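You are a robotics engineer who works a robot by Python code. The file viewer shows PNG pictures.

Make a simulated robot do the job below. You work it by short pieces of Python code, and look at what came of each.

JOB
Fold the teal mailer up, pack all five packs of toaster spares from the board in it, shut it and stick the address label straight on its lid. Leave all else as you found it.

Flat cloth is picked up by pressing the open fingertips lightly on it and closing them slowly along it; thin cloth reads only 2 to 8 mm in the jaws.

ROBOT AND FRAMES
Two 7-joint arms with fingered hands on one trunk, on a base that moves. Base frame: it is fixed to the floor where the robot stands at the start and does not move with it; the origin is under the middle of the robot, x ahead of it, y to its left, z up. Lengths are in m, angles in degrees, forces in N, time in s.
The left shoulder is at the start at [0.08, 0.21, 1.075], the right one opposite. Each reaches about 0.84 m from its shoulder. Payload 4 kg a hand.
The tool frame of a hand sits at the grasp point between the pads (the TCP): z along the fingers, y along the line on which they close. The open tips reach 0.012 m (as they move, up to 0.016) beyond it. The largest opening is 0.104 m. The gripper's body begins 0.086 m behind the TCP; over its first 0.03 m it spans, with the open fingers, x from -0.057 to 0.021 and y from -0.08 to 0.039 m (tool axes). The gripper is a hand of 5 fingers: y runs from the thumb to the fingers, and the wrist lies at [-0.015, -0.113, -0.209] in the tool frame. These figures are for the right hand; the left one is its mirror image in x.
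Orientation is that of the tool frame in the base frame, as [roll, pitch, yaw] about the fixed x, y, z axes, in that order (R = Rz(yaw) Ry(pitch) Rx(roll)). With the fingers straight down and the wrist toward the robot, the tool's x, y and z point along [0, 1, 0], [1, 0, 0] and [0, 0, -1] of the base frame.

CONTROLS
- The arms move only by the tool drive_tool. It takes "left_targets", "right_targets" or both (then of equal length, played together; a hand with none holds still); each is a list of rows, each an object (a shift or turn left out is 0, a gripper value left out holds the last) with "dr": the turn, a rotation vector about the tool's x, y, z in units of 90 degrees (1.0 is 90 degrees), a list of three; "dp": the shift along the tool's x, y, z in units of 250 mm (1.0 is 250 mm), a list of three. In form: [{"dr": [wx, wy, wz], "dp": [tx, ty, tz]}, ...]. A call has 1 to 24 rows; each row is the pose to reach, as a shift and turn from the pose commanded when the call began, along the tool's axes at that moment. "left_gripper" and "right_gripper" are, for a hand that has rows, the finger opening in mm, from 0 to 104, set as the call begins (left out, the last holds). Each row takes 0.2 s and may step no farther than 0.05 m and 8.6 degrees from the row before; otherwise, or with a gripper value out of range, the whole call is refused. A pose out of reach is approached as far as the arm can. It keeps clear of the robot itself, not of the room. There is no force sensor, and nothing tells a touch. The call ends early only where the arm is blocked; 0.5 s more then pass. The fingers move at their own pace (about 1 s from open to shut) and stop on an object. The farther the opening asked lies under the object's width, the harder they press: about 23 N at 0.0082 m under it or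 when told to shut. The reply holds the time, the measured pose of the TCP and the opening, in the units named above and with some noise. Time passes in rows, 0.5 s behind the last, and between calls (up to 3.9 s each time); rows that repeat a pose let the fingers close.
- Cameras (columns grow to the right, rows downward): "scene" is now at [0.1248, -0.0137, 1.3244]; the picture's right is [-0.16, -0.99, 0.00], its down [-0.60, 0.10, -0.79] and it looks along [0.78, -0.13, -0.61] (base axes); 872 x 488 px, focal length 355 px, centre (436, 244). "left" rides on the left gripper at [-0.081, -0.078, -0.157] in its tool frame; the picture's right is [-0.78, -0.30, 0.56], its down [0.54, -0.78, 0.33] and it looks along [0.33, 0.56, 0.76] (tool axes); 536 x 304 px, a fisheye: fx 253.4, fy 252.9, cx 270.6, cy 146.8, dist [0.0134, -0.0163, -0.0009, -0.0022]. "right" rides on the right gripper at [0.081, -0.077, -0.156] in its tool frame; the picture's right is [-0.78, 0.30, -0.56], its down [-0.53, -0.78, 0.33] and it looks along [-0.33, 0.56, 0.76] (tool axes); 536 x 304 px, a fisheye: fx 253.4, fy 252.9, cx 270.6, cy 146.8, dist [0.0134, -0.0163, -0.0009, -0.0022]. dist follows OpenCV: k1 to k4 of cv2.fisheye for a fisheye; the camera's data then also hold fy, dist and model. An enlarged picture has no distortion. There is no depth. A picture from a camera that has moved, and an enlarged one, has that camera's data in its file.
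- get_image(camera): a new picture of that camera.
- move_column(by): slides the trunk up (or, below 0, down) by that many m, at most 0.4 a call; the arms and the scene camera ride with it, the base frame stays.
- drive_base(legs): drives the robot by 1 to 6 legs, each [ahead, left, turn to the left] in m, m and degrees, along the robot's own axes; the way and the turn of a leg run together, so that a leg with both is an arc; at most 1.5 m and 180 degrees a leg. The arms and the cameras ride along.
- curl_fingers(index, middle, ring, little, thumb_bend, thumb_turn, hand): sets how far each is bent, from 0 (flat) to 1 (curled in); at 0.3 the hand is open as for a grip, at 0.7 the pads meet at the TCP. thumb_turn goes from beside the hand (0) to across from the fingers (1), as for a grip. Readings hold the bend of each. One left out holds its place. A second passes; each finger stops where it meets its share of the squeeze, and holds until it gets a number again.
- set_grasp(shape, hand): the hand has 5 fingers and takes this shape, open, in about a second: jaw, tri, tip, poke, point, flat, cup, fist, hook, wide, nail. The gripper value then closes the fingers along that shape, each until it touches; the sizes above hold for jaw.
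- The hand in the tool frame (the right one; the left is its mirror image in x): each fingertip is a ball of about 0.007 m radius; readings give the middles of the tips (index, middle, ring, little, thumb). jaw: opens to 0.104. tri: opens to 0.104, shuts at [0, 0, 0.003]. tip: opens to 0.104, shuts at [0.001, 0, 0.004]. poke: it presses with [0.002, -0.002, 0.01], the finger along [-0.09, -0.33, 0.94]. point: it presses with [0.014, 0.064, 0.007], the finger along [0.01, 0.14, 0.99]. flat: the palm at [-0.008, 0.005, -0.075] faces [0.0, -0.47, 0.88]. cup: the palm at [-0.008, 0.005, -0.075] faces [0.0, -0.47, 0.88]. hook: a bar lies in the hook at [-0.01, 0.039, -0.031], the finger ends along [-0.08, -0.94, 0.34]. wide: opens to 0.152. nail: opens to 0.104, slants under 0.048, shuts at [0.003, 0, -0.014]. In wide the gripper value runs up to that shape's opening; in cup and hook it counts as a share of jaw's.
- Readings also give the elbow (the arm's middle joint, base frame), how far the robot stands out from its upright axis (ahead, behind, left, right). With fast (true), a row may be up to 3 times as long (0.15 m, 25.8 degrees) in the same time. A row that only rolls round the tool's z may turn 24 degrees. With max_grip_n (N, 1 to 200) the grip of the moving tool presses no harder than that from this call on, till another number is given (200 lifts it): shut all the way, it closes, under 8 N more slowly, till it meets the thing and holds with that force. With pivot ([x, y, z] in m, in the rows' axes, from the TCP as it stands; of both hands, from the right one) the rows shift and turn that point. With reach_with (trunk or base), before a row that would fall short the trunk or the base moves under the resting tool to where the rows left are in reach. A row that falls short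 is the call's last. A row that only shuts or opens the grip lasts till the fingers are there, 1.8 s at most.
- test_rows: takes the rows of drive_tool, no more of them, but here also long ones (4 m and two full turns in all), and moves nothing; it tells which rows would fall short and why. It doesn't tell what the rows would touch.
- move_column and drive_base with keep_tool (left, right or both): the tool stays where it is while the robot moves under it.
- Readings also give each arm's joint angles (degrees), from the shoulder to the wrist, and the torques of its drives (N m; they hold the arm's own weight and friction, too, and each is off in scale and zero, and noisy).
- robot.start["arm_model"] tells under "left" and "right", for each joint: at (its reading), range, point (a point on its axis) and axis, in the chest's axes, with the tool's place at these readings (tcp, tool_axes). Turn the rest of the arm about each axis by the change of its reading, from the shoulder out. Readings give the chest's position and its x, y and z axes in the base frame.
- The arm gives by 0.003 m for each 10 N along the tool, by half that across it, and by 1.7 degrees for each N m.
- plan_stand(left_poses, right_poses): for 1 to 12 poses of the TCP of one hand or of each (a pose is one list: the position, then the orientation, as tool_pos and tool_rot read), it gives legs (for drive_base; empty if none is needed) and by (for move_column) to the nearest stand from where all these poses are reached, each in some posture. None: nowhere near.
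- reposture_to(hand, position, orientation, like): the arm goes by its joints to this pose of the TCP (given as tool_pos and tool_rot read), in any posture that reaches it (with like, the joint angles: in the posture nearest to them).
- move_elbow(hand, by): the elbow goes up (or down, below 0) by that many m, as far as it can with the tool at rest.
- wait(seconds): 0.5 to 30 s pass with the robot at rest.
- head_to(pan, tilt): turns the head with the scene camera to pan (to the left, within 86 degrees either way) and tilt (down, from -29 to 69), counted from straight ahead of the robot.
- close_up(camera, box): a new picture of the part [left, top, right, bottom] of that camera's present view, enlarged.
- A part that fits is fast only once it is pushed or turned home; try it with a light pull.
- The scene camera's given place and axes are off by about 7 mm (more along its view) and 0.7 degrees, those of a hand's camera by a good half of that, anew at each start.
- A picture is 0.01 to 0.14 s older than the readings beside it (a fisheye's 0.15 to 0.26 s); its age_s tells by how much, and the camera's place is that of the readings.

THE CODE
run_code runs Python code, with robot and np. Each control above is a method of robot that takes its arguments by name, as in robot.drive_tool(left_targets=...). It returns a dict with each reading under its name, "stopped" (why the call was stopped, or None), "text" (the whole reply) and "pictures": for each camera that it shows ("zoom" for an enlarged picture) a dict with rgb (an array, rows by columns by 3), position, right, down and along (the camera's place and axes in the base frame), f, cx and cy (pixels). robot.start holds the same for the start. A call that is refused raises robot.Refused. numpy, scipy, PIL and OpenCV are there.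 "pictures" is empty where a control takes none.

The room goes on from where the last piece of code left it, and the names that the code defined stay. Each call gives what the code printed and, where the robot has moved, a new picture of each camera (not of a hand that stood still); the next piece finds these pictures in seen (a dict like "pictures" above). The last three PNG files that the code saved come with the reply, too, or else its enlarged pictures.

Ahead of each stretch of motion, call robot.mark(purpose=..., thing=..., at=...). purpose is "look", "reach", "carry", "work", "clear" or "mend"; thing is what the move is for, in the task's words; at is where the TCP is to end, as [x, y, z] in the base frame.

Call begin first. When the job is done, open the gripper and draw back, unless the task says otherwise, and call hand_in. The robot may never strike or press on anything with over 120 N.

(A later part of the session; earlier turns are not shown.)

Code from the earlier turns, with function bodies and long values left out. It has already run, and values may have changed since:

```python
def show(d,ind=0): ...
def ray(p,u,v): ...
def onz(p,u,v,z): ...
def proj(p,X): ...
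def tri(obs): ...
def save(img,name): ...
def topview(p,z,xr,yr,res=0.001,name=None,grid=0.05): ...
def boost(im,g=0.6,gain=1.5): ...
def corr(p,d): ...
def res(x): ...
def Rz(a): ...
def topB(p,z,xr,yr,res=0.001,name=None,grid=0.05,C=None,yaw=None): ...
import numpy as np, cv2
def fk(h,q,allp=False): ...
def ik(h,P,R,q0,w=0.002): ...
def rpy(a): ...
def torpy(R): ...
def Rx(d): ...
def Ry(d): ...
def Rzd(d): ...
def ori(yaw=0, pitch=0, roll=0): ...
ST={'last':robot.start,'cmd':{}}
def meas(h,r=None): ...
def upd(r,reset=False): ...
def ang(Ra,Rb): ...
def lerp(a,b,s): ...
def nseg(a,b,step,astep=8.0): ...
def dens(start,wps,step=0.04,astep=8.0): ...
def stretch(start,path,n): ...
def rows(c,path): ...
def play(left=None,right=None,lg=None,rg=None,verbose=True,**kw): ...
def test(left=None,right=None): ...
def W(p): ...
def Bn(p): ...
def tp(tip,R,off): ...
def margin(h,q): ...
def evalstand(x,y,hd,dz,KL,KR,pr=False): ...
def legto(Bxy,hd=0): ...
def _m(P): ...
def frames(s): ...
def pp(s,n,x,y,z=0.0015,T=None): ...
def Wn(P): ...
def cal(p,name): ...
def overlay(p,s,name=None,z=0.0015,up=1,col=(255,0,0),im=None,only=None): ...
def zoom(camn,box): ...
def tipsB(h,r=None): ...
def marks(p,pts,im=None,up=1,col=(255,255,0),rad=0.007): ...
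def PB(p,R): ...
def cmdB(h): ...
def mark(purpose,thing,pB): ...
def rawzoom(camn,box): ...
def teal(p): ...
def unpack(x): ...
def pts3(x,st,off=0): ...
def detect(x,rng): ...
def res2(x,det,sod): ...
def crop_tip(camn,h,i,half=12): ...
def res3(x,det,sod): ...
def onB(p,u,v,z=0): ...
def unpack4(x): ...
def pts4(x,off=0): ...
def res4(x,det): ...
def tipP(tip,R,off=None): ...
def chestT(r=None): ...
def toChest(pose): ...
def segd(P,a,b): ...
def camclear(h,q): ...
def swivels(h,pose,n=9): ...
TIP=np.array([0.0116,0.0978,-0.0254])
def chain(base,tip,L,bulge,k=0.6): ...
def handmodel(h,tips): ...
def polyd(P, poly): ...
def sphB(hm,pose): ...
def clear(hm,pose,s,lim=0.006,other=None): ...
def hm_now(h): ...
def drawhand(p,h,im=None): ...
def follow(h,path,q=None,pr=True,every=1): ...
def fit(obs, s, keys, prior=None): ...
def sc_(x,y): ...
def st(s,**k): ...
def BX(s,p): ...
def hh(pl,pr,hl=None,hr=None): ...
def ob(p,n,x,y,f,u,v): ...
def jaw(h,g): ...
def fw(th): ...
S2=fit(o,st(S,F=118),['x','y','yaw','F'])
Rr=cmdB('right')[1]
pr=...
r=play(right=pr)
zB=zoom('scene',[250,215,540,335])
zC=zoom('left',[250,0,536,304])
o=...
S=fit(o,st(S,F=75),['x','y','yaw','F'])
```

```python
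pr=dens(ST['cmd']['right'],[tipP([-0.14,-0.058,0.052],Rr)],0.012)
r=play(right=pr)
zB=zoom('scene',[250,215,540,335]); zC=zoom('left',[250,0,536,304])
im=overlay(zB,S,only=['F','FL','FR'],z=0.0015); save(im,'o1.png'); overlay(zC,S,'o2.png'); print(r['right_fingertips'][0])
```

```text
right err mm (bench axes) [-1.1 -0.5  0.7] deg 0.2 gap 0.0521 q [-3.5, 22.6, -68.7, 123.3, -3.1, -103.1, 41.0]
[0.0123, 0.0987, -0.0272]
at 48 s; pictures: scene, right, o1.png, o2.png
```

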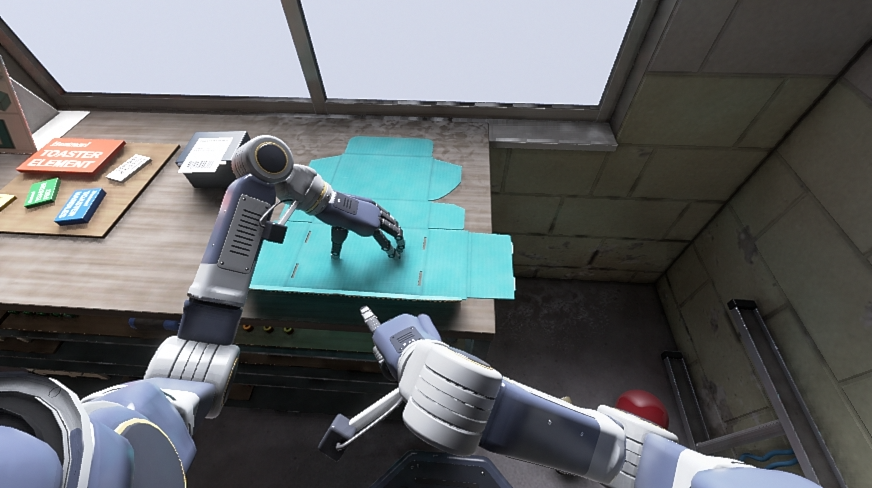

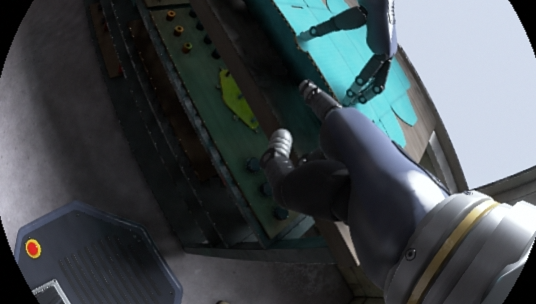

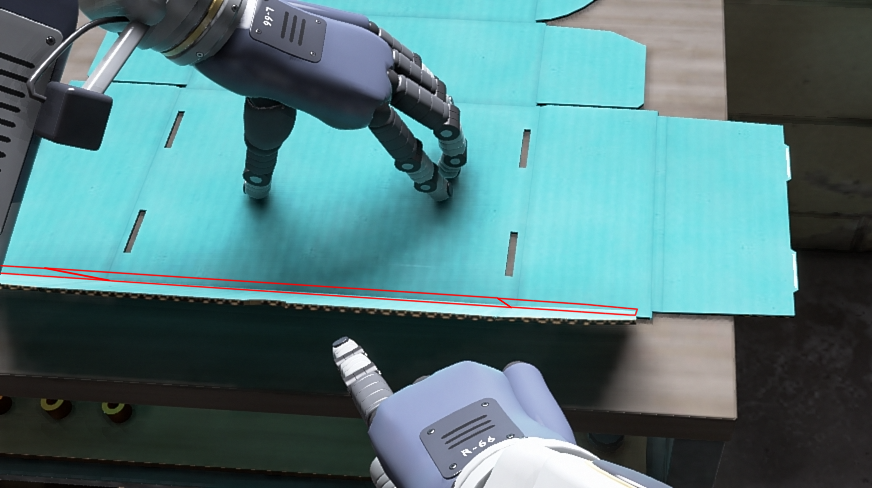

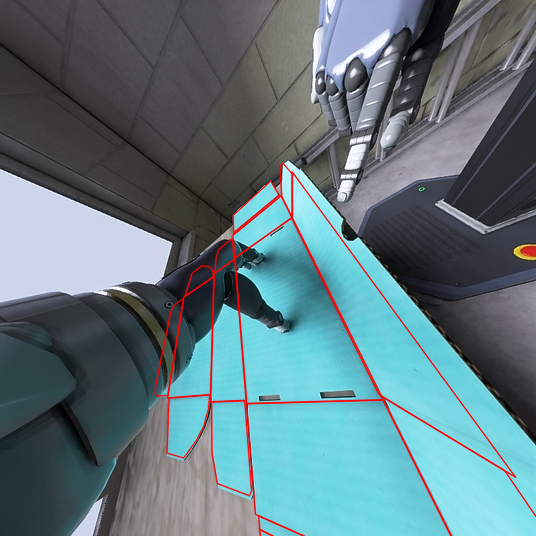

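```python
S['F']=59; hmR=hm_now('right'); hmL=hm_now('left')
Rl=ori(-85,0); hl=BX(S,[0.034,0.035,0.0065]); holdL=PB(hl,Rl)
def fw(th):
    k=np.clip((th-55)/115,0,1)
    return tipP(pp(st(S,F=th),'F',-0.144+0.008*k,-0.07,-0.0095),ori(33-3*k,2-27*k))
ths=list(range(52,173,10))
for th in ths: print(th,np.round(Bn(fw(th)[0]+fw(th)[1]@TIP),3),clear(hmR,fw(th),st(S,F=max(th,59)),other=(hmL,holdL)),'|',clear(hmL,holdL,st(S,F=max(th,59)),0.01))
arc=[fw(t) for t in ths]; follow('right',arc,every=3); test(right=arc); swivels('right',arc[-1])
```

```text
52 [-0.128 -0.082  0.048]  | base:index3:-8 B:ring3:2 bench:index3:-5
62 [-0.119 -0.082  0.055] F:index3:-1 | base:index3:-8 B:ring3:2 bench:index3:-5
72 [-0.109 -0.082  0.061] F:index3:-0 | base:index3:-8 B:ring3:2 bench:index3:-5
82 [-0.098 -0.083  0.064] F:index3:-0 | base:index3:-8 B:ring3:2 bench:index3:-5
92 [-0.087 -0.083  0.066] F:index3:0 | base:index3:-8 B:ring3:2 bench:index3:-5
102 [-0.076 -0.083  0.065] F:index3:0 | base:index3:-8 B:ring3:2 bench:index3:-5
112 [-0.065 -0.083  0.063] F:index3:0 | base:index3:-8 B:ring3:2 bench:index3:-5
122 [-0.055 -0.083  0.059] F:index3:1 | base:index3:-8 B:ring3:2 bench:index3:-5
132 [-0.046 -0.083  0.053] F:index3:1 | base:index3:-8 B:ring3:2 bench:index3:-5
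142 [-0.038 -0.083  0.046] F:index3:1 | base:index3:-8 B:ring3:2 bench:index3:-5
152 [-0.031 -0.083  0.038] F:index3:1 | base:index3:-8 B:ring3:2 bench:index3:-5
162 [-0.026 -0.083  0.029] F:index3:1 | base:index3:-8 B:ring3:2 bench:index3:-5
172 [-0.023 -0.083  0.019] F:index3:2 | base:index3:-8 B:ring3:2 bench:index3:-5
0 [  6.  11. -69. 126.  -9. -96.  28.] e0 cam0.116 elbow [-0.36 -0.43  0.02]
3 [   1.   33.  -62.  121.   13. -107.   39.] e0 cam0.116 elbow [-0.26 -0.43  0.06]
6 [ 10.  69. -82. 111.  49. -93.  61.] e0 cam0.116 elbow [-0.14 -0.48  0.2 ]
9 [  9.  85. -92. 101.  69. -80.  62.] e0 cam0.116 elbow [-0.12 -0.48  0.29]
12 [  6.  86. -95.  91.  76. -79.  55.] e0 cam0.116 elbow [-0.12 -0.46  0.3 ]
right every row is in reach
right fingertips at the last pose, as now bent (base frame): [[0.719, -0.084, 0.78], [0.694, -0.166, 0.852], [0.707, -0.174, 0.858], [0.718, -0.179, 0.863], [0.682, -0.132, 0.809]]
   [  6.  90. -98.  91.  80. -75.  56.] 0.0 [-0.119 -0.461  0.315] 0.116
   [  6.  75. -83.  91.  65. -90.  52.] 0.0 [-0.13  -0.46   0.232] 0.116
   [   2.   61.  -68.   91.   51. -101.   44.] 0.0 [-0.156 -0.439  0.164] 0.116
   [   2.   61.  -68.   91.   51. -101.   44.] 0.0 [-0.156 -0.439  0.164] 0.116
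   [  -4.   51.  -53.   91.   37. -109.   36.] 0.0 [-0.187 -0.408  0.118] 0.116
   [ -13.   45.  -38.   91.   25. -114.   27.] 0.0 [-0.216 -0.375  0.09 ] 0.116
   [ -16.   43.  -33.   91.   21. -115.   25.] 0.4 [-0.225 -0.365  0.084] 0.116
   [ -17.   43.  -32.   91.   20. -115.   24.] 1.0 [-0.227 -0.363  0.083] 0.116
   [ -18.   42.  -31.   91.   20. -115.   23.] 1.6 [-0.23  -0.361  0.081] 0.116
   [ -19.   42.  -29.   91.   18. -115.   22.] 2.3 [-0.233 -0.358  0.079] 0.116
   [ -20.   41.  -27.   91.   17. -115.   21.] 3.3 [-0.238 -0.354  0.077] 0.116
   [ -57.   41.   25.   91.  -19. -115.   -5.] 3.3 [-0.32  -0.251  0.075] 0.11
   [ -80.   61.   67.   91.  -53. -100.  -28.] 0.0 [-0.387 -0.149  0.162] 0.1
   [-84.  74.  82.  91. -67. -88. -35.] 0.0 [-0.402 -0.119  0.229] 0.102
   [-84.  89.  97.  91. -82. -73. -39.] 0.0 [-0.401 -0.107  0.312] 0.108
at 48 s; pictures: scene
```

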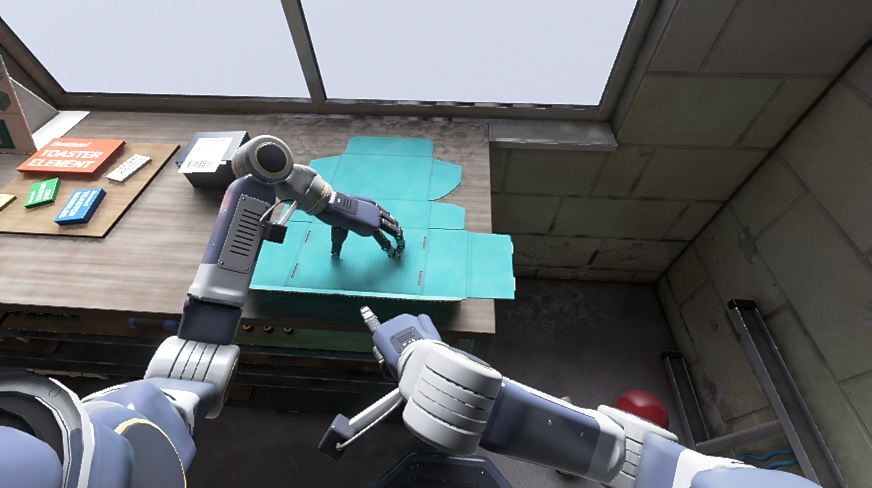

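```python
def fw(th):
    k=np.clip((th-55)/115,0,1)
    return tipP(pp(st(S,F=th),'F',-0.144+0.008*k,-0.07,-0.0095),ori(33-3*k,2-22*k))
p0,R0=cmdB('left')
pl=dens(ST['cmd']['left'],[PB(p0+[0,0,0.012],R0),PB(hl+[0,0,0.016],Rl),(*holdL,0.006)],0.025)
mark('reach','teal mailer base panel',hl)
r=play(left=pl,right=dens(ST['cmd']['right'],[fw(52)],0.01)); print(r['left_joint torques'],r['right_joint torques'])
arc=[fw(t) for t in range(62,143,10)]
mark('work','teal mailer front wall',Bn(fw(172)[0]))
r=play(right=arc); print(tipsB('right')[0],r['right_fingertips'][0],tipsB('left')[[0,1,4]],r['right_joint torques'])
zB=zoom('scene',[250,200,540,335]); zC=zoom('left',[250,0,536,304])
overlay(zB,st(S,F=142),'o1.png',z=-0.0015); overlay(zC,st(S,F=142),'o2.png',z=-0.0015)
```

```text
left err mm (bench axes) [-0.9 -1.1  6.8] deg 0.9 gap 0.1022 q [37.8, 49.6, -39.5, 69.2, 69.1, -100.4, -73.5]
right err mm (bench axes) [-1.9 -0.6  0.9] deg 0.1 gap 0.0519 q [11.4, 13.7, -75.7, 126.6, -7.5, -96.8, 31.2]
[0.55, 7.1, 0.46, 3.61, -0.7, 0.09, 0.08] [-0.58, 3.72, 0.69, 4.12, -0.47, 0.55, 0.19]
right err mm (bench axes) [-3.2  1.1  2.3] deg 0.5 gap 0.0539 q [-4.8, 41.6, -48.8, 105.0, 24.0, -109.7, 33.0]
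[-0.0386 -0.0798  0.0526] [0.0116, 0.1002, -0.0301] [[ 0.0317 -0.0387  0.011 ]
 [ 0.0504 -0.0384  0.0116]
 [ 0.0271  0.0794  0.0117]] [1.18, 9.84, 2.43, 2.48, -1.19, 0.59, 0.34]
at 53 s; pictures: scene, right, left, o1.png, o2.png
```

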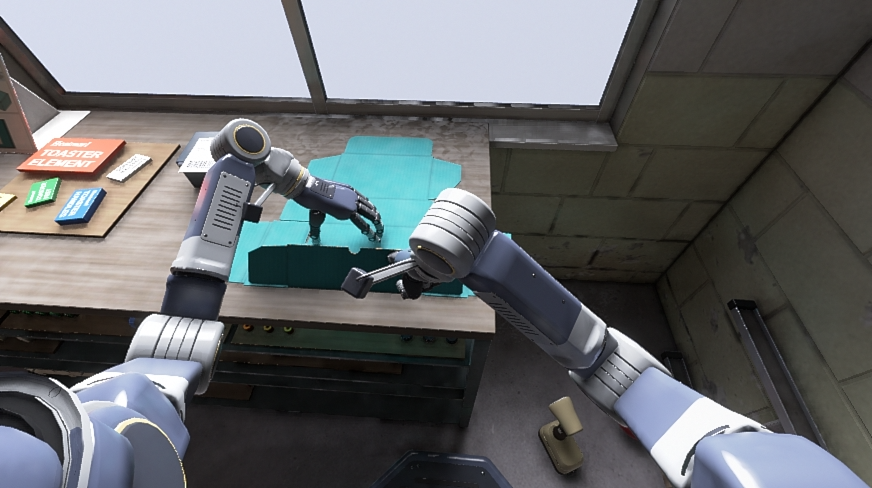

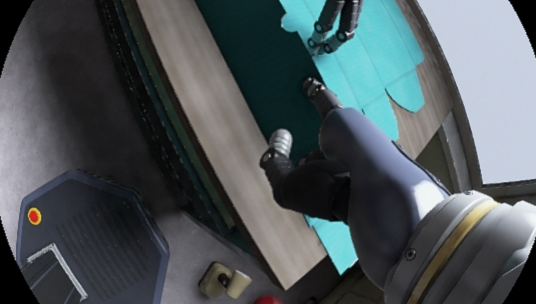

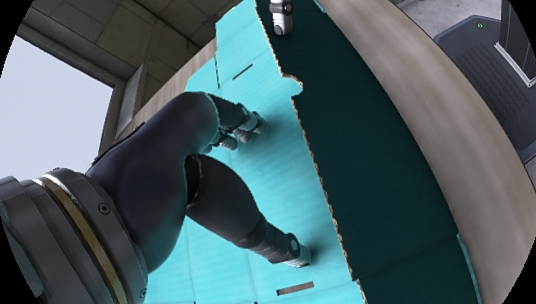

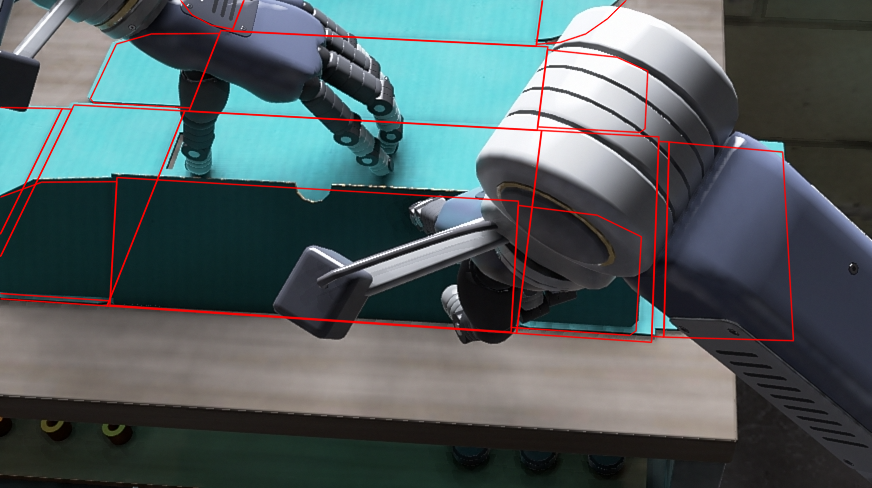

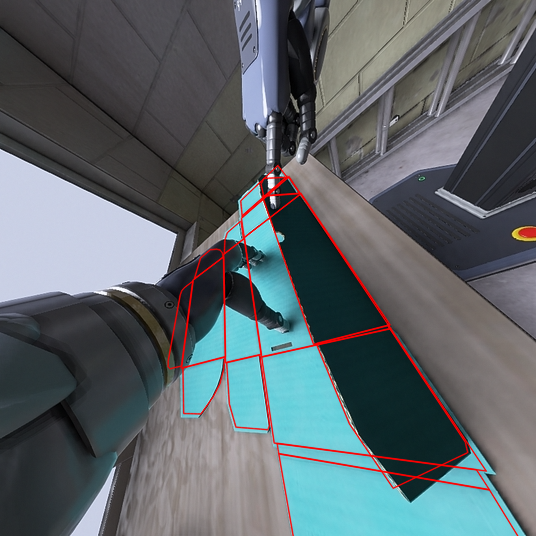

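```python
def fw2(th,a): return tipP(pp(st(S,F=th),'F',a,-0.07,-0.0095),ori(30,-15-5*(th-142)/36))
arc=[fw2(150,-0.135),fw2(158,-0.134),fw2(165,-0.133),fw2(171,-0.133),fw2(177,-0.133)]
r=play(right=arc); print(tipsB('right')[0],Bn(arc[-1][0]+arc[-1][1]@TIP),r['right_fingertips'][0],r['right_joint torques'])
zB=zoom('scene',[250,200,540,335]); zC=zoom('left',[300,0,536,304]); zD=zoom('right',[150,0,420,250])
overlay(zC,st(S,F=170),'o2.png',z=-0.0015); overlay(zD,st(S,F=170),'o3.png',z=-0.0015)
```

```text
right err mm (bench axes) [-4.5  2.9 10. ] deg 4.9 gap 0.0538 q [-4.5, 41.0, -48.5, 100.7, 24.4, -105.9, 30.7]
[-0.03   -0.0699  0.0366] [-0.0248 -0.0834  0.0139] [0.0186, 0.1013, -0.0308] [2.62, 5.6, 1.13, -4.77, -1.74, -1.11, 0.72]
at 57 s; pictures: scene, right, left, o2.png, o3.png
```

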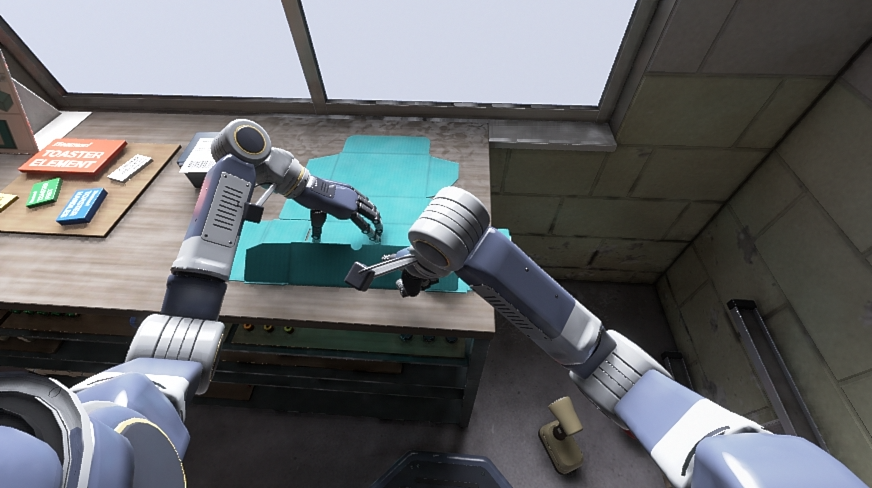

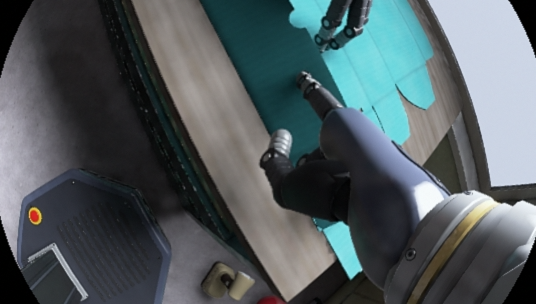

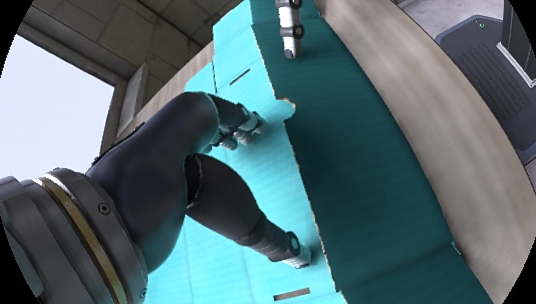

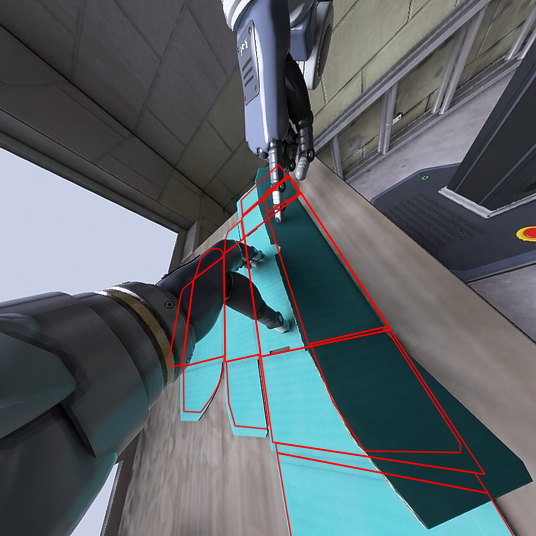

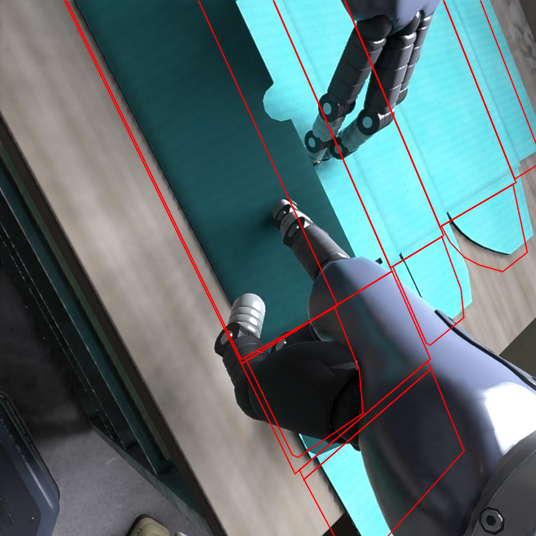

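```python
save(zB['rgb'],'o1.png'); save(zC['rgb'],'o2.png')
zE=zoom('left',[300,150,536,304]); save(zE['rgb'],'o3.png')
```

```text
at 57 s; pictures: o1.png, o2.png, o3.png
```

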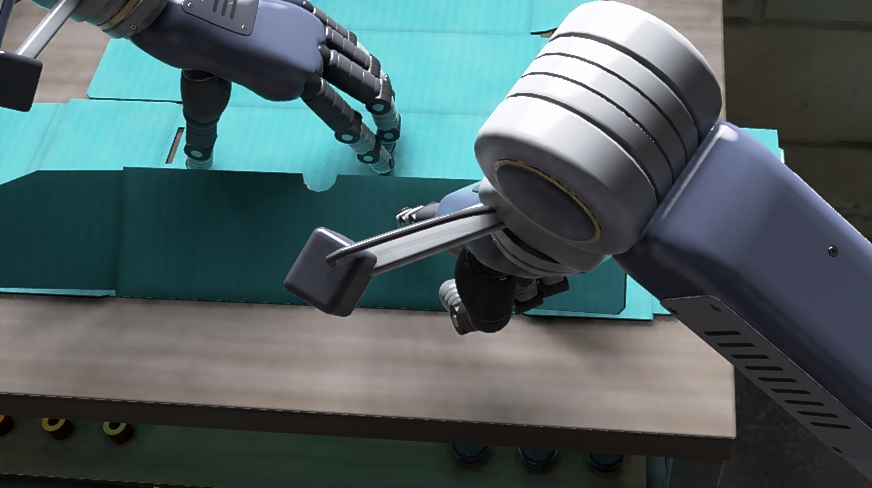

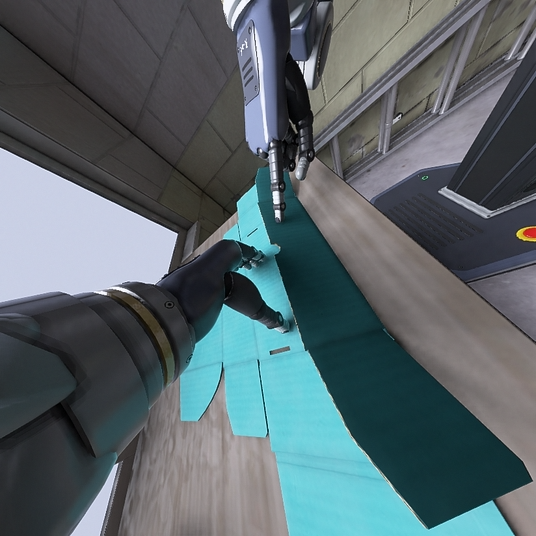

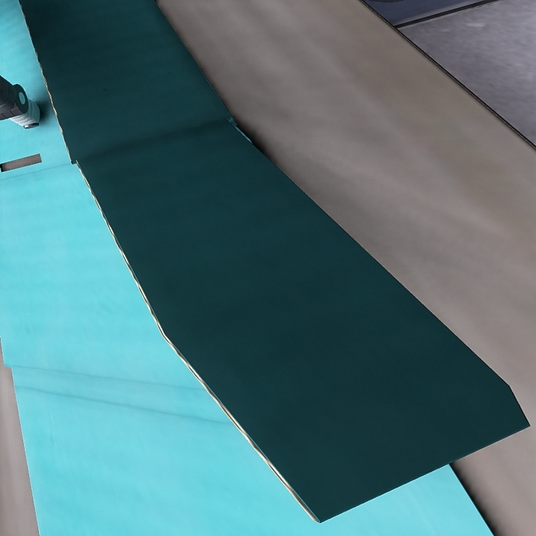

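```python
o=[ob(zB,'R2',0.0712,-0.2865,1,777,130),ob(zB,'base',0.041,0.118,1,175,145),ob(zB,'F',-0.1555,0.1215,-1,124,167),ob(zB,'FL',-0.150,0.168,-1,38,171),ob(zB,'R',-0.0785,-0.204,1,652,320),
 ob(zC,'base',0.041,0.118,1,280,351),ob(zC,'base',0.041,-0.118,1,252,233),ob(zE,'F',-0.1555,0.1215,-1,72,162),ob(zE,'FL',-0.139,0.1945,-1,319,521),ob(zE,'FL',-0.084,0.1945,-1,529,426),ob(zE,'L',0.0785,0.204,1,3,366)]
S2=fit(o,st(S,F=152,FL=-15),['x','y','yaw','F','FL','L'])
S=st(S,x=S2['x'],y=S2['y'],yaw=S2['yaw'])
arc=[fw2(160,-0.135),fw2(145,-0.136),fw(130),fw(115),fw(100),fw(86),fw(74),fw(62)]
mark('clear','teal mailer front wall',Bn(arc[-1][0]))
r=play(right=arc); print(r['right_fingertips'][0])
zB=zoom('scene',[230,200,540,335]); zC=zoom('left',[300,0,536,304]); zD=zoom('right',[150,0,420,250])
```

```text
{'x': 0.0063, 'y': -0.0108, 'yaw': 0.6918, 'F': 145.1875, 'FL': -26.1432, 'L': 0.0639} res [-3.4  1.2 -1.9 -1.3 -4.5  2.7 -2.5  3.3 -3.  -1.1 -2.4 -0.6 -0.3 -0.3  1.8 -1.5 -3.2  1.8  1.5 -3.2 -2.6 -2.1]
right err mm (bench axes) [-0.8  1.2  0. ] deg 0.2 gap 0.0501 q [5.7, 20.5, -68.0, 124.5, -0.7, -99.6, 33.2]
[0.0119, 0.0974, -0.0249]
at 59 s; pictures: scene, right, left, 135_zoom.png, 136_zoom.png, 137_zoom.png
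```

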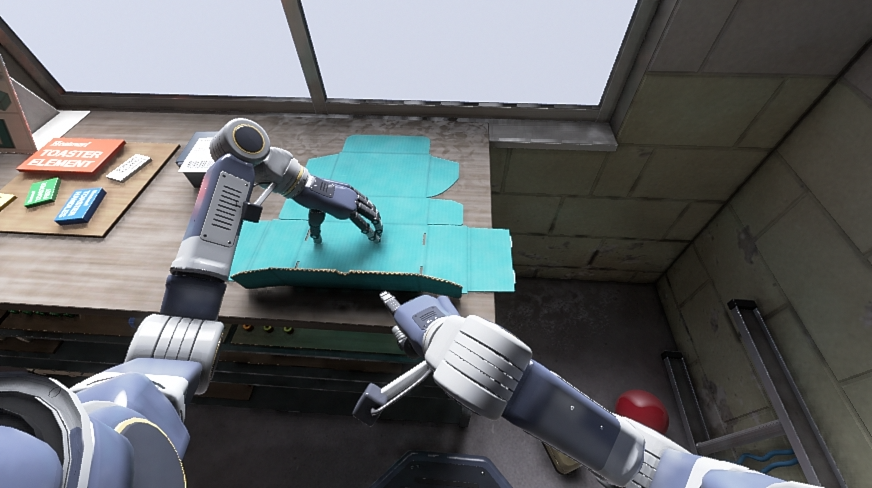

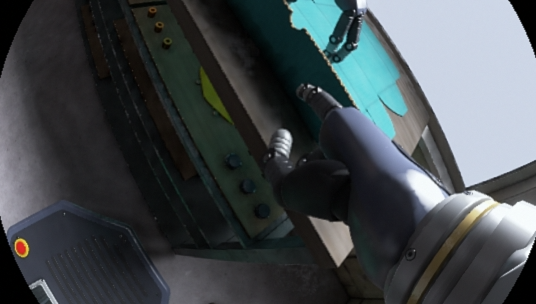

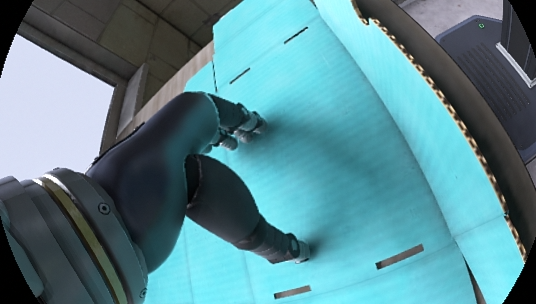

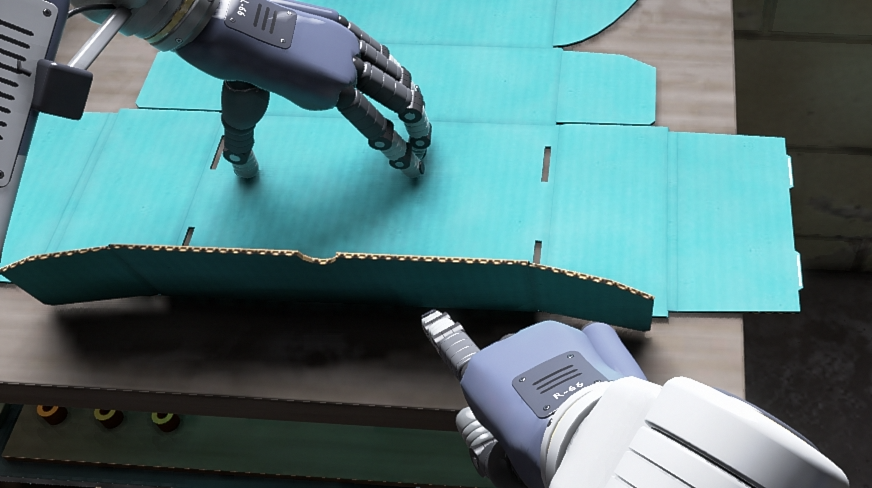

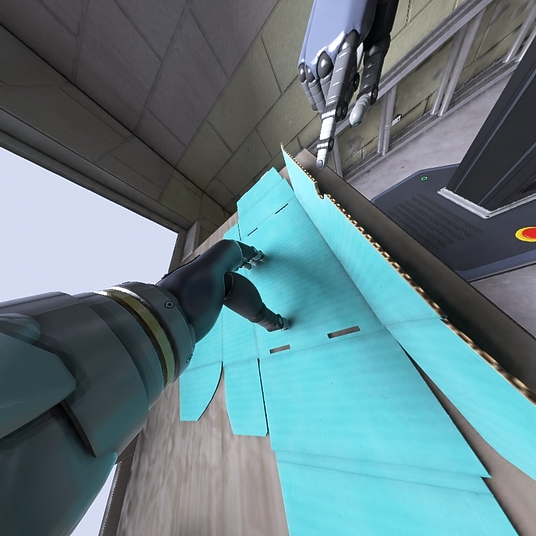

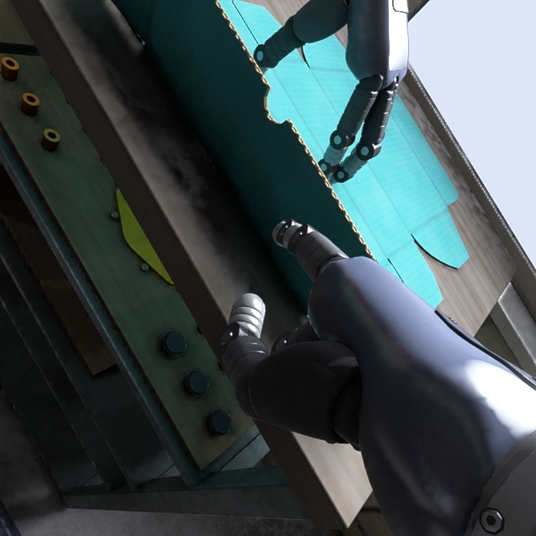

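```python
o=[ob(zB,'R2',0.0712,-0.2865,1,785,138),ob(zB,'R2',-0.0712,-0.2865,1,800,310),ob(zB,'R',0.0785,-0.204,1,668,127),ob(zB,'base',0.041,-0.118,1,546,164),ob(zB,'L',0.0785,0.204,1,120,109),
 ob(zB,'F',-0.1555,0.1215,1,109,244),ob(zB,'F',-0.1555,-0.1215,1,530,261),ob(zB,'FR',-0.139,-0.1945,1,654,296),ob(zB,'FL',-0.084,0.1945,-1,45,304),ob(zB,'FR',-0.084,-0.1945,-1,650,330),
 ob(zC,'base',0.041,0.118,1,280,349),ob(zC,'base',-0.041,0.118,1,344,331),ob(zC,'F',-0.1555,0.1215,1,439,315)]
S=fit(o,st(S,F=80,FL=-15,FR=-15),['x','y','yaw','F','FL','FR'])
```

```text
{'x': 0.0058, 'y': -0.0125, 'yaw': 0.9765, 'F': 79.7436, 'FL': -7.0533, 'FR': -8.336} res [-1.9  0.3 -1.2  0.7 -0.1 -0.1  0.  -0.9 -0.9  0.3  1.9  1.9 -0.9  0.9  1.5 -1.  -0.3 -0.   0.9  1.5 -0.7 -0.6 -1.3  0.3 -0.7  1. ]
at 59 s; pictures: none, as the robot has not moved
```

```python
hmR=hm_now('right')
Rp=ori(S['yaw'],3); g=pp(S,'F',-0.132,-0.08,0.0); print(g)
dS=np.array([-0.085-S['x'],-0.10-S['y'],0])
p0,R0=cmdB('left')
pl=dens(ST['cmd']['left'],[PB(p0+[0,0,0.03],R0),PB([0.0,-0.02,0.11],ori(-50,0)),PB(g+[-0.002,0,0.05],Rp),(*PB(g,Rp),0.02)],0.04,8)
pr=dens(ST['cmd']['right'],[tipP([-0.13,-0.14,0.10],ori(45,5)),tipP([-0.04,-0.30,0.12],ori(62,8)),tipP([0.13,-0.33,0.08],ori(62,10))],0.045,8)
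print(len(pl),len(pr),hh(pl,pr,jaw('left',60)))
for p in pl: 
    c=clear(jaw('left',45),p,S,0.008)
    if c: print(np.round(Bn(p[0]),3),c)
for p in pr: 
    c=clear(hmR,p,S,0.015)
    if c: print('R',np.round(Bn(p[0]),3),c)
sl=[PB(g+dS*(3*t*t-2*t**3)+[0,0,0.0005],ori(S['yaw']*(1-t),3)) for t in np.linspace(0,1,10)[1:]]
follow('left',pl+sl,every=4); follow('right',pr,every=4); test(pl+sl,pr)
```

```text
[-0.0802 -0.094   0.055 ]
16 11 0.148
0 [ 42.  56. -50.  70.  78. -97. -69.] e0 cam0.061 elbow [-0.24  0.19  0.14]
4 [ 57.  68. -71.  95.  84. -76. -25.] e0 cam0.113 elbow [-0.27  0.25  0.2 ]
8 [ 58.  74. -80. 117.  62. -72.  29.] e0 cam0.116 elbow [-0.27  0.27  0.23]
12 [ 40.  92. -93. 128.  50. -88.  92.] e0 cam0.116 elbow [-0.19  0.22  0.33]
16 [  38.   87. -104.  127.   39.  -84.   98.] e0 cam0.116 elbow [-0.18  0.21  0.31]
20 [  20.   93. -108.  130.   44.  -91.  116.] e0 cam0.116 elbow [-0.13  0.13  0.34]
24 [   4.   98. -110.  129.   51.  -94.  130.] e0 cam0.116 elbow [-0.12  0.05  0.36]
0 [ 21.  16. -71. 132.   5. -98.  18.] e0 cam0.116 elbow [-0.35 -0.45  0.02]
4 [ 70.  43. -77. 126.  65. -82. -14.] e0 cam0.114 elbow [-0.37 -0.6   0.09]
8 [ 61.  60. -72.  89.  90. -72. -45.] e0 cam0.106 elbow [-0.31 -0.64  0.16]
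10 [ 48.  64. -68.  64.  96. -69. -58.] e0 cam0.102 elbow [-0.25 -0.62  0.18]
left left hand would fall short: row 12, 13 (row 12: the arm would meet the other arm; short by 0.031 m and 0.0 degrees; the last pose is in reach with the trunk moved by 0.15 m; with reach_with the robot looks for a place from which the rows are in reach)
left fingertips at the last pose, as now bent (base frame): [[0.689, -0.221, 0.816], [0.682, -0.205, 0.815], [0.674, -0.19, 0.819], [0.664, -0.179, 0.839], [0.586, -0.27, 0.811]]
right every row is in reach
right fingertips at the last pose, as now bent (base frame): [[0.97, -0.231, 0.839], [0.993, -0.338, 0.853], [1.008, -0.341, 0.859], [1.02, -0.342, 0.862], [0.965, -0.294, 0.83]]
at 62 s; pictures: scene
```

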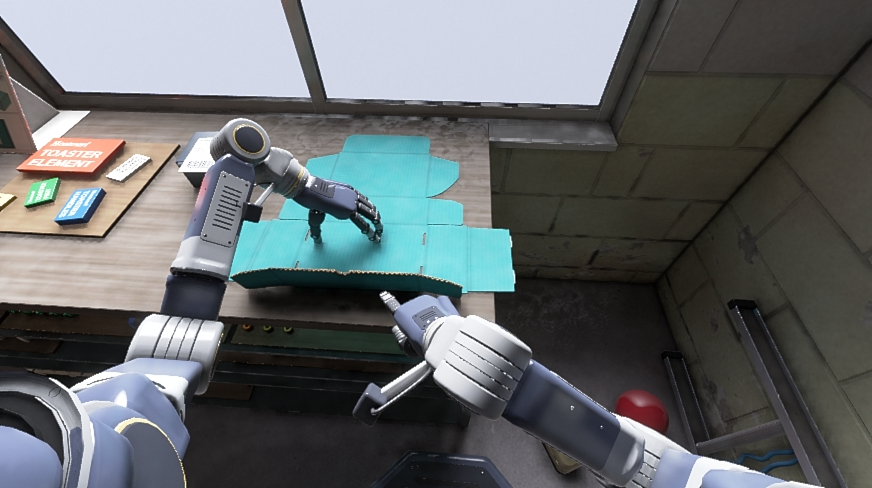

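```python
def test(left=None,right=None):
    P={h:p for h,p in (('left',left),('right',right)) if p}; n=max(len(p) for p in P.values()); k=int(np.ceil(n/24))
    print(robot.test_rows(**{h+'_targets':rows(ST['cmd'][h],stretch(ST['cmd'][h],p,n)[::-1][::k][::-1]) for h,p in P.items()})['text'][:900])
test(pl+sl,stretch(ST['cmd']['right'],pr,len(pl))+[pr[-1]]*len(sl))
```

```text
every row is in reach
left fingertips at the last pose, as now bent (base frame): [[0.689, -0.221, 0.816], [0.682, -0.205, 0.815], [0.674, -0.19, 0.819], [0.664, -0.179, 0.839], [0.588, -0.27, 0.811]]
right fingertips at the last pose, as now bent (base frame): [[0.97, -0.231, 0.839], [0.993, -0.338, 0.853], [1.008, -0.341, 0.859], [1.02, -0.342, 0.862], [0.965, -0.294, 0.83]]
at 64 s; pictures: scene
```

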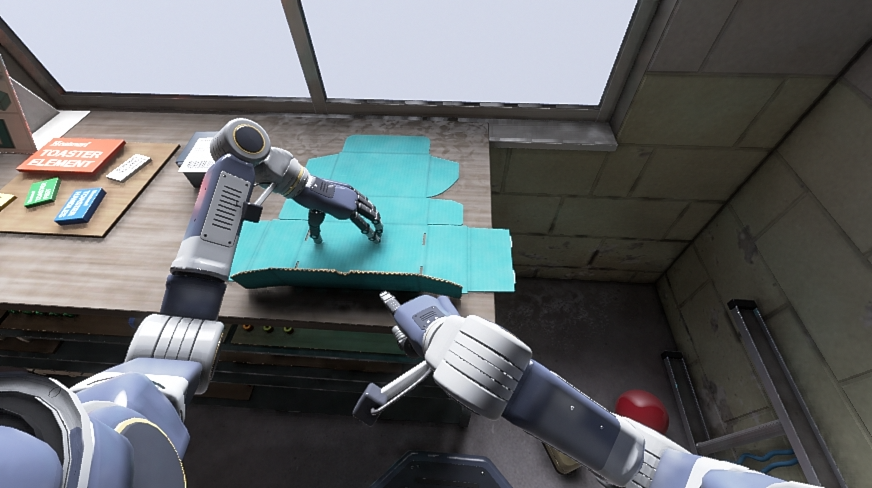

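```python
mark('reach','teal mailer front wall',g)
r=play(left=pl,right=pr,lg=45)
r=play(left=[pl[-1]],lg=0); print(tipsB('left'))
zB=zoom('scene',[250,180,540,345]); overlay(zB,S,'o1.png')
```

```text
left err mm (bench axes) [ 0.7 -1.7  0.9] deg 0.3 gap 0.0442 q [40.2, 39.2, -79.4, 127.3, 9.8, -104.5, 53.4]
right err mm (bench axes) [-0.5 -1.1 -0.2] deg 0.1 gap 0.0495 q [37.3, 51.7, -37.4, 65.4, 71.7, -84.6, -59.5]
left err mm (bench axes) [ 0.8 -1.4  1.1] deg 0.4 gap 0.0001 q [40.4, 39.2, -79.5, 127.4, 9.8, -104.4, 53.2]
[[-0.0744 -0.1014  0.0528]
 [-0.0737 -0.0842  0.054 ]
 [-0.076  -0.0676  0.0561]
 [-0.0777 -0.0521  0.0682]
 [-0.0857 -0.0965  0.0524]]
at 70 s; pictures: scene, right, left, o1.png
```

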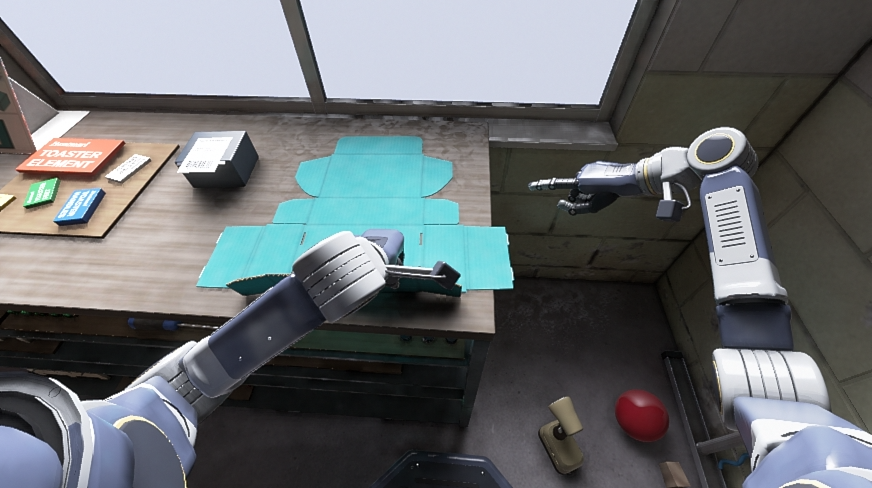

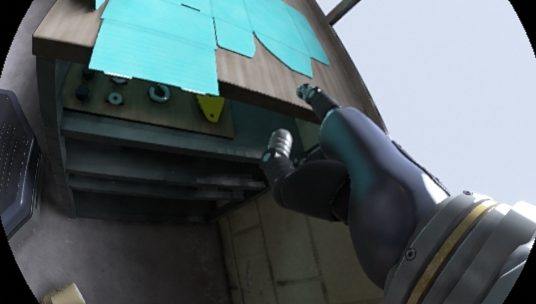

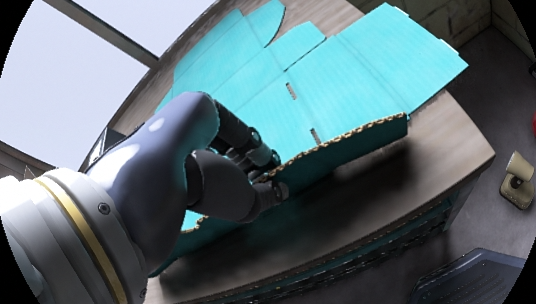

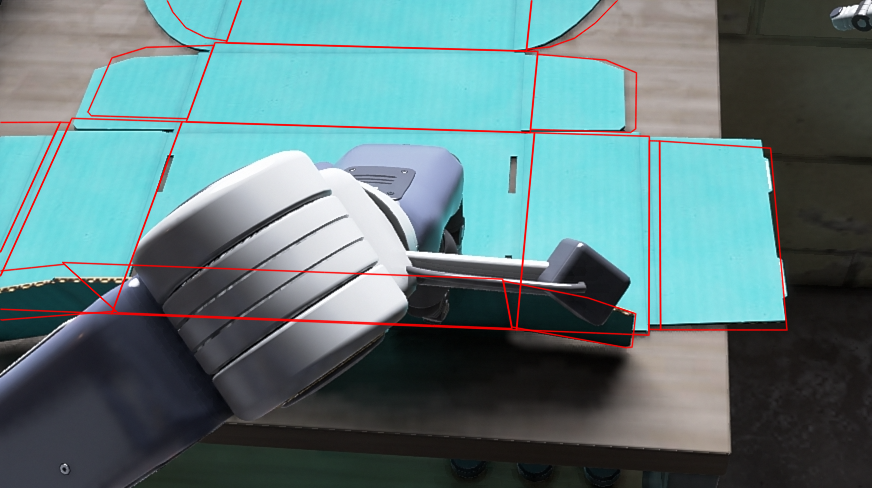

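```python
o=[ob(zB,'R2',0.0712,-0.2865,1,761,140),ob(zB,'R2',-0.0712,-0.2865,1,784,321),ob(zB,'base',0.041,-0.118,1,513,174),ob(zB,'L',0.0785,0.204,1,64,131)]
S=fit(o,S,['x','y','yaw'])
p0,R0=cmdB('left'); gl=Rzd(-S['yaw'])@(p0-[S['x'],S['y'],0]); dyaw=-S['yaw']+0.5
p1=np.array([-0.085,-0.10,0])+Rzd(0.5)@gl
sl=[PB(p0+(p1-p0)*(3*t*t-2*t**3),Rzd(dyaw*t)@R0) for t in np.linspace(0,1,12)[1:]]
mark('carry','teal mailer: slide it to the bench corner',p1)
r=play(left=sl)
S=st(S,x=-0.085,y=-0.10,yaw=0.5)
zB=zoom('scene',[220,130,640,400]); overlay(zB,S,'o1.png')
```

```text
{'x': 0.0022, 'y': -0.0101, 'yaw': 2.8634} res [ 1.2  0.9  1.2 -0.1  1.7 -0.5 -4.5 -2.4]
left err mm (bench axes) [-0.5 -0.3  0.9] deg 0.5 gap 0.0001 q [11.3, 67.1, -96.5, 130.3, 28.7, -115.6, 105.0]
at 73 s; pictures: scene, left, o1.png
```

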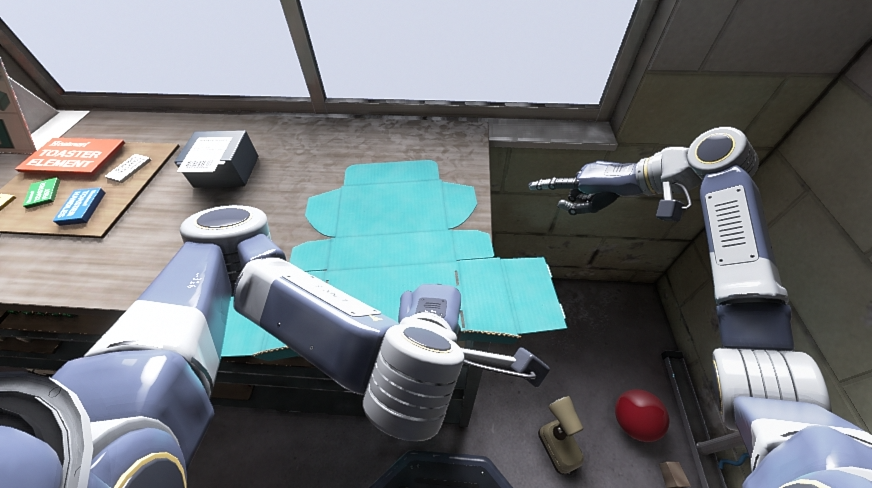

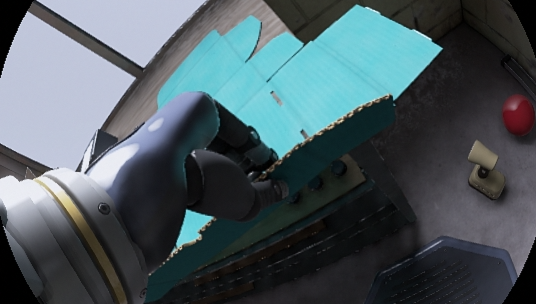

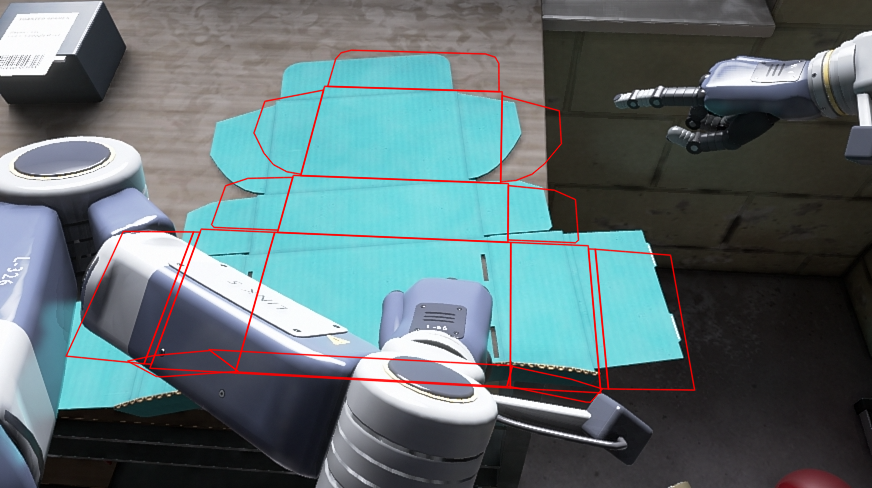

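```python
o=[ob(zB,'R2',0.0712,-0.2865,1,642,231),ob(zB,'R2',-0.0712,-0.2865,1,683,357),ob(zB,'base',0.041,-0.118,1,484,267),ob(zB,'WL',0.277,0.183,1,215,123),ob(zB,'WR',0.277,-0.183,1,516,103),ob(zB,'L2',-0.0712,0.2865,1,59,408)]
S=fit(o,S,['x','y','yaw'])
p0,R0=cmdB('left')
sl=[PB(p0+np.array([0.008,-0.012,0])*t,Rzd(-15*t)@R0) for t in (0.1,0.3,0.5,0.7,0.9,1)]
test(sl); mark('mend','teal mailer: turn it square',Bn(sl[-1][0]))
r=play(left=sl)
zB=zoom('scene',[220,130,640,400]); overlay(zB,st(S,x=-0.085,y=-0.10,yaw=0),'o1.png')
```

```text
{'x': -0.0943, 'y': -0.0915, 'yaw': 8.847} res [  2.2  -2.3   3.4  -2.3   4.1  -1.5   3.9  -1.4   1.1  -2.1 -12.5   1. ]
every row is in reach
left fingertips at the last pose, as now bent (base frame): [[0.656, -0.253, 0.811], [0.651, -0.237, 0.813], [0.644, -0.222, 0.816], [0.64, -0.206, 0.828], [0.642, -0.251, 0.812]]
left err mm (bench axes) [-1.1  1.5  1.7] deg 0.3 gap 0.0001 q [18.4, 73.4, -99.9, 131.4, 30.9, -98.2, 93.8]
at 74 s; pictures: scene, left, o1.png
```

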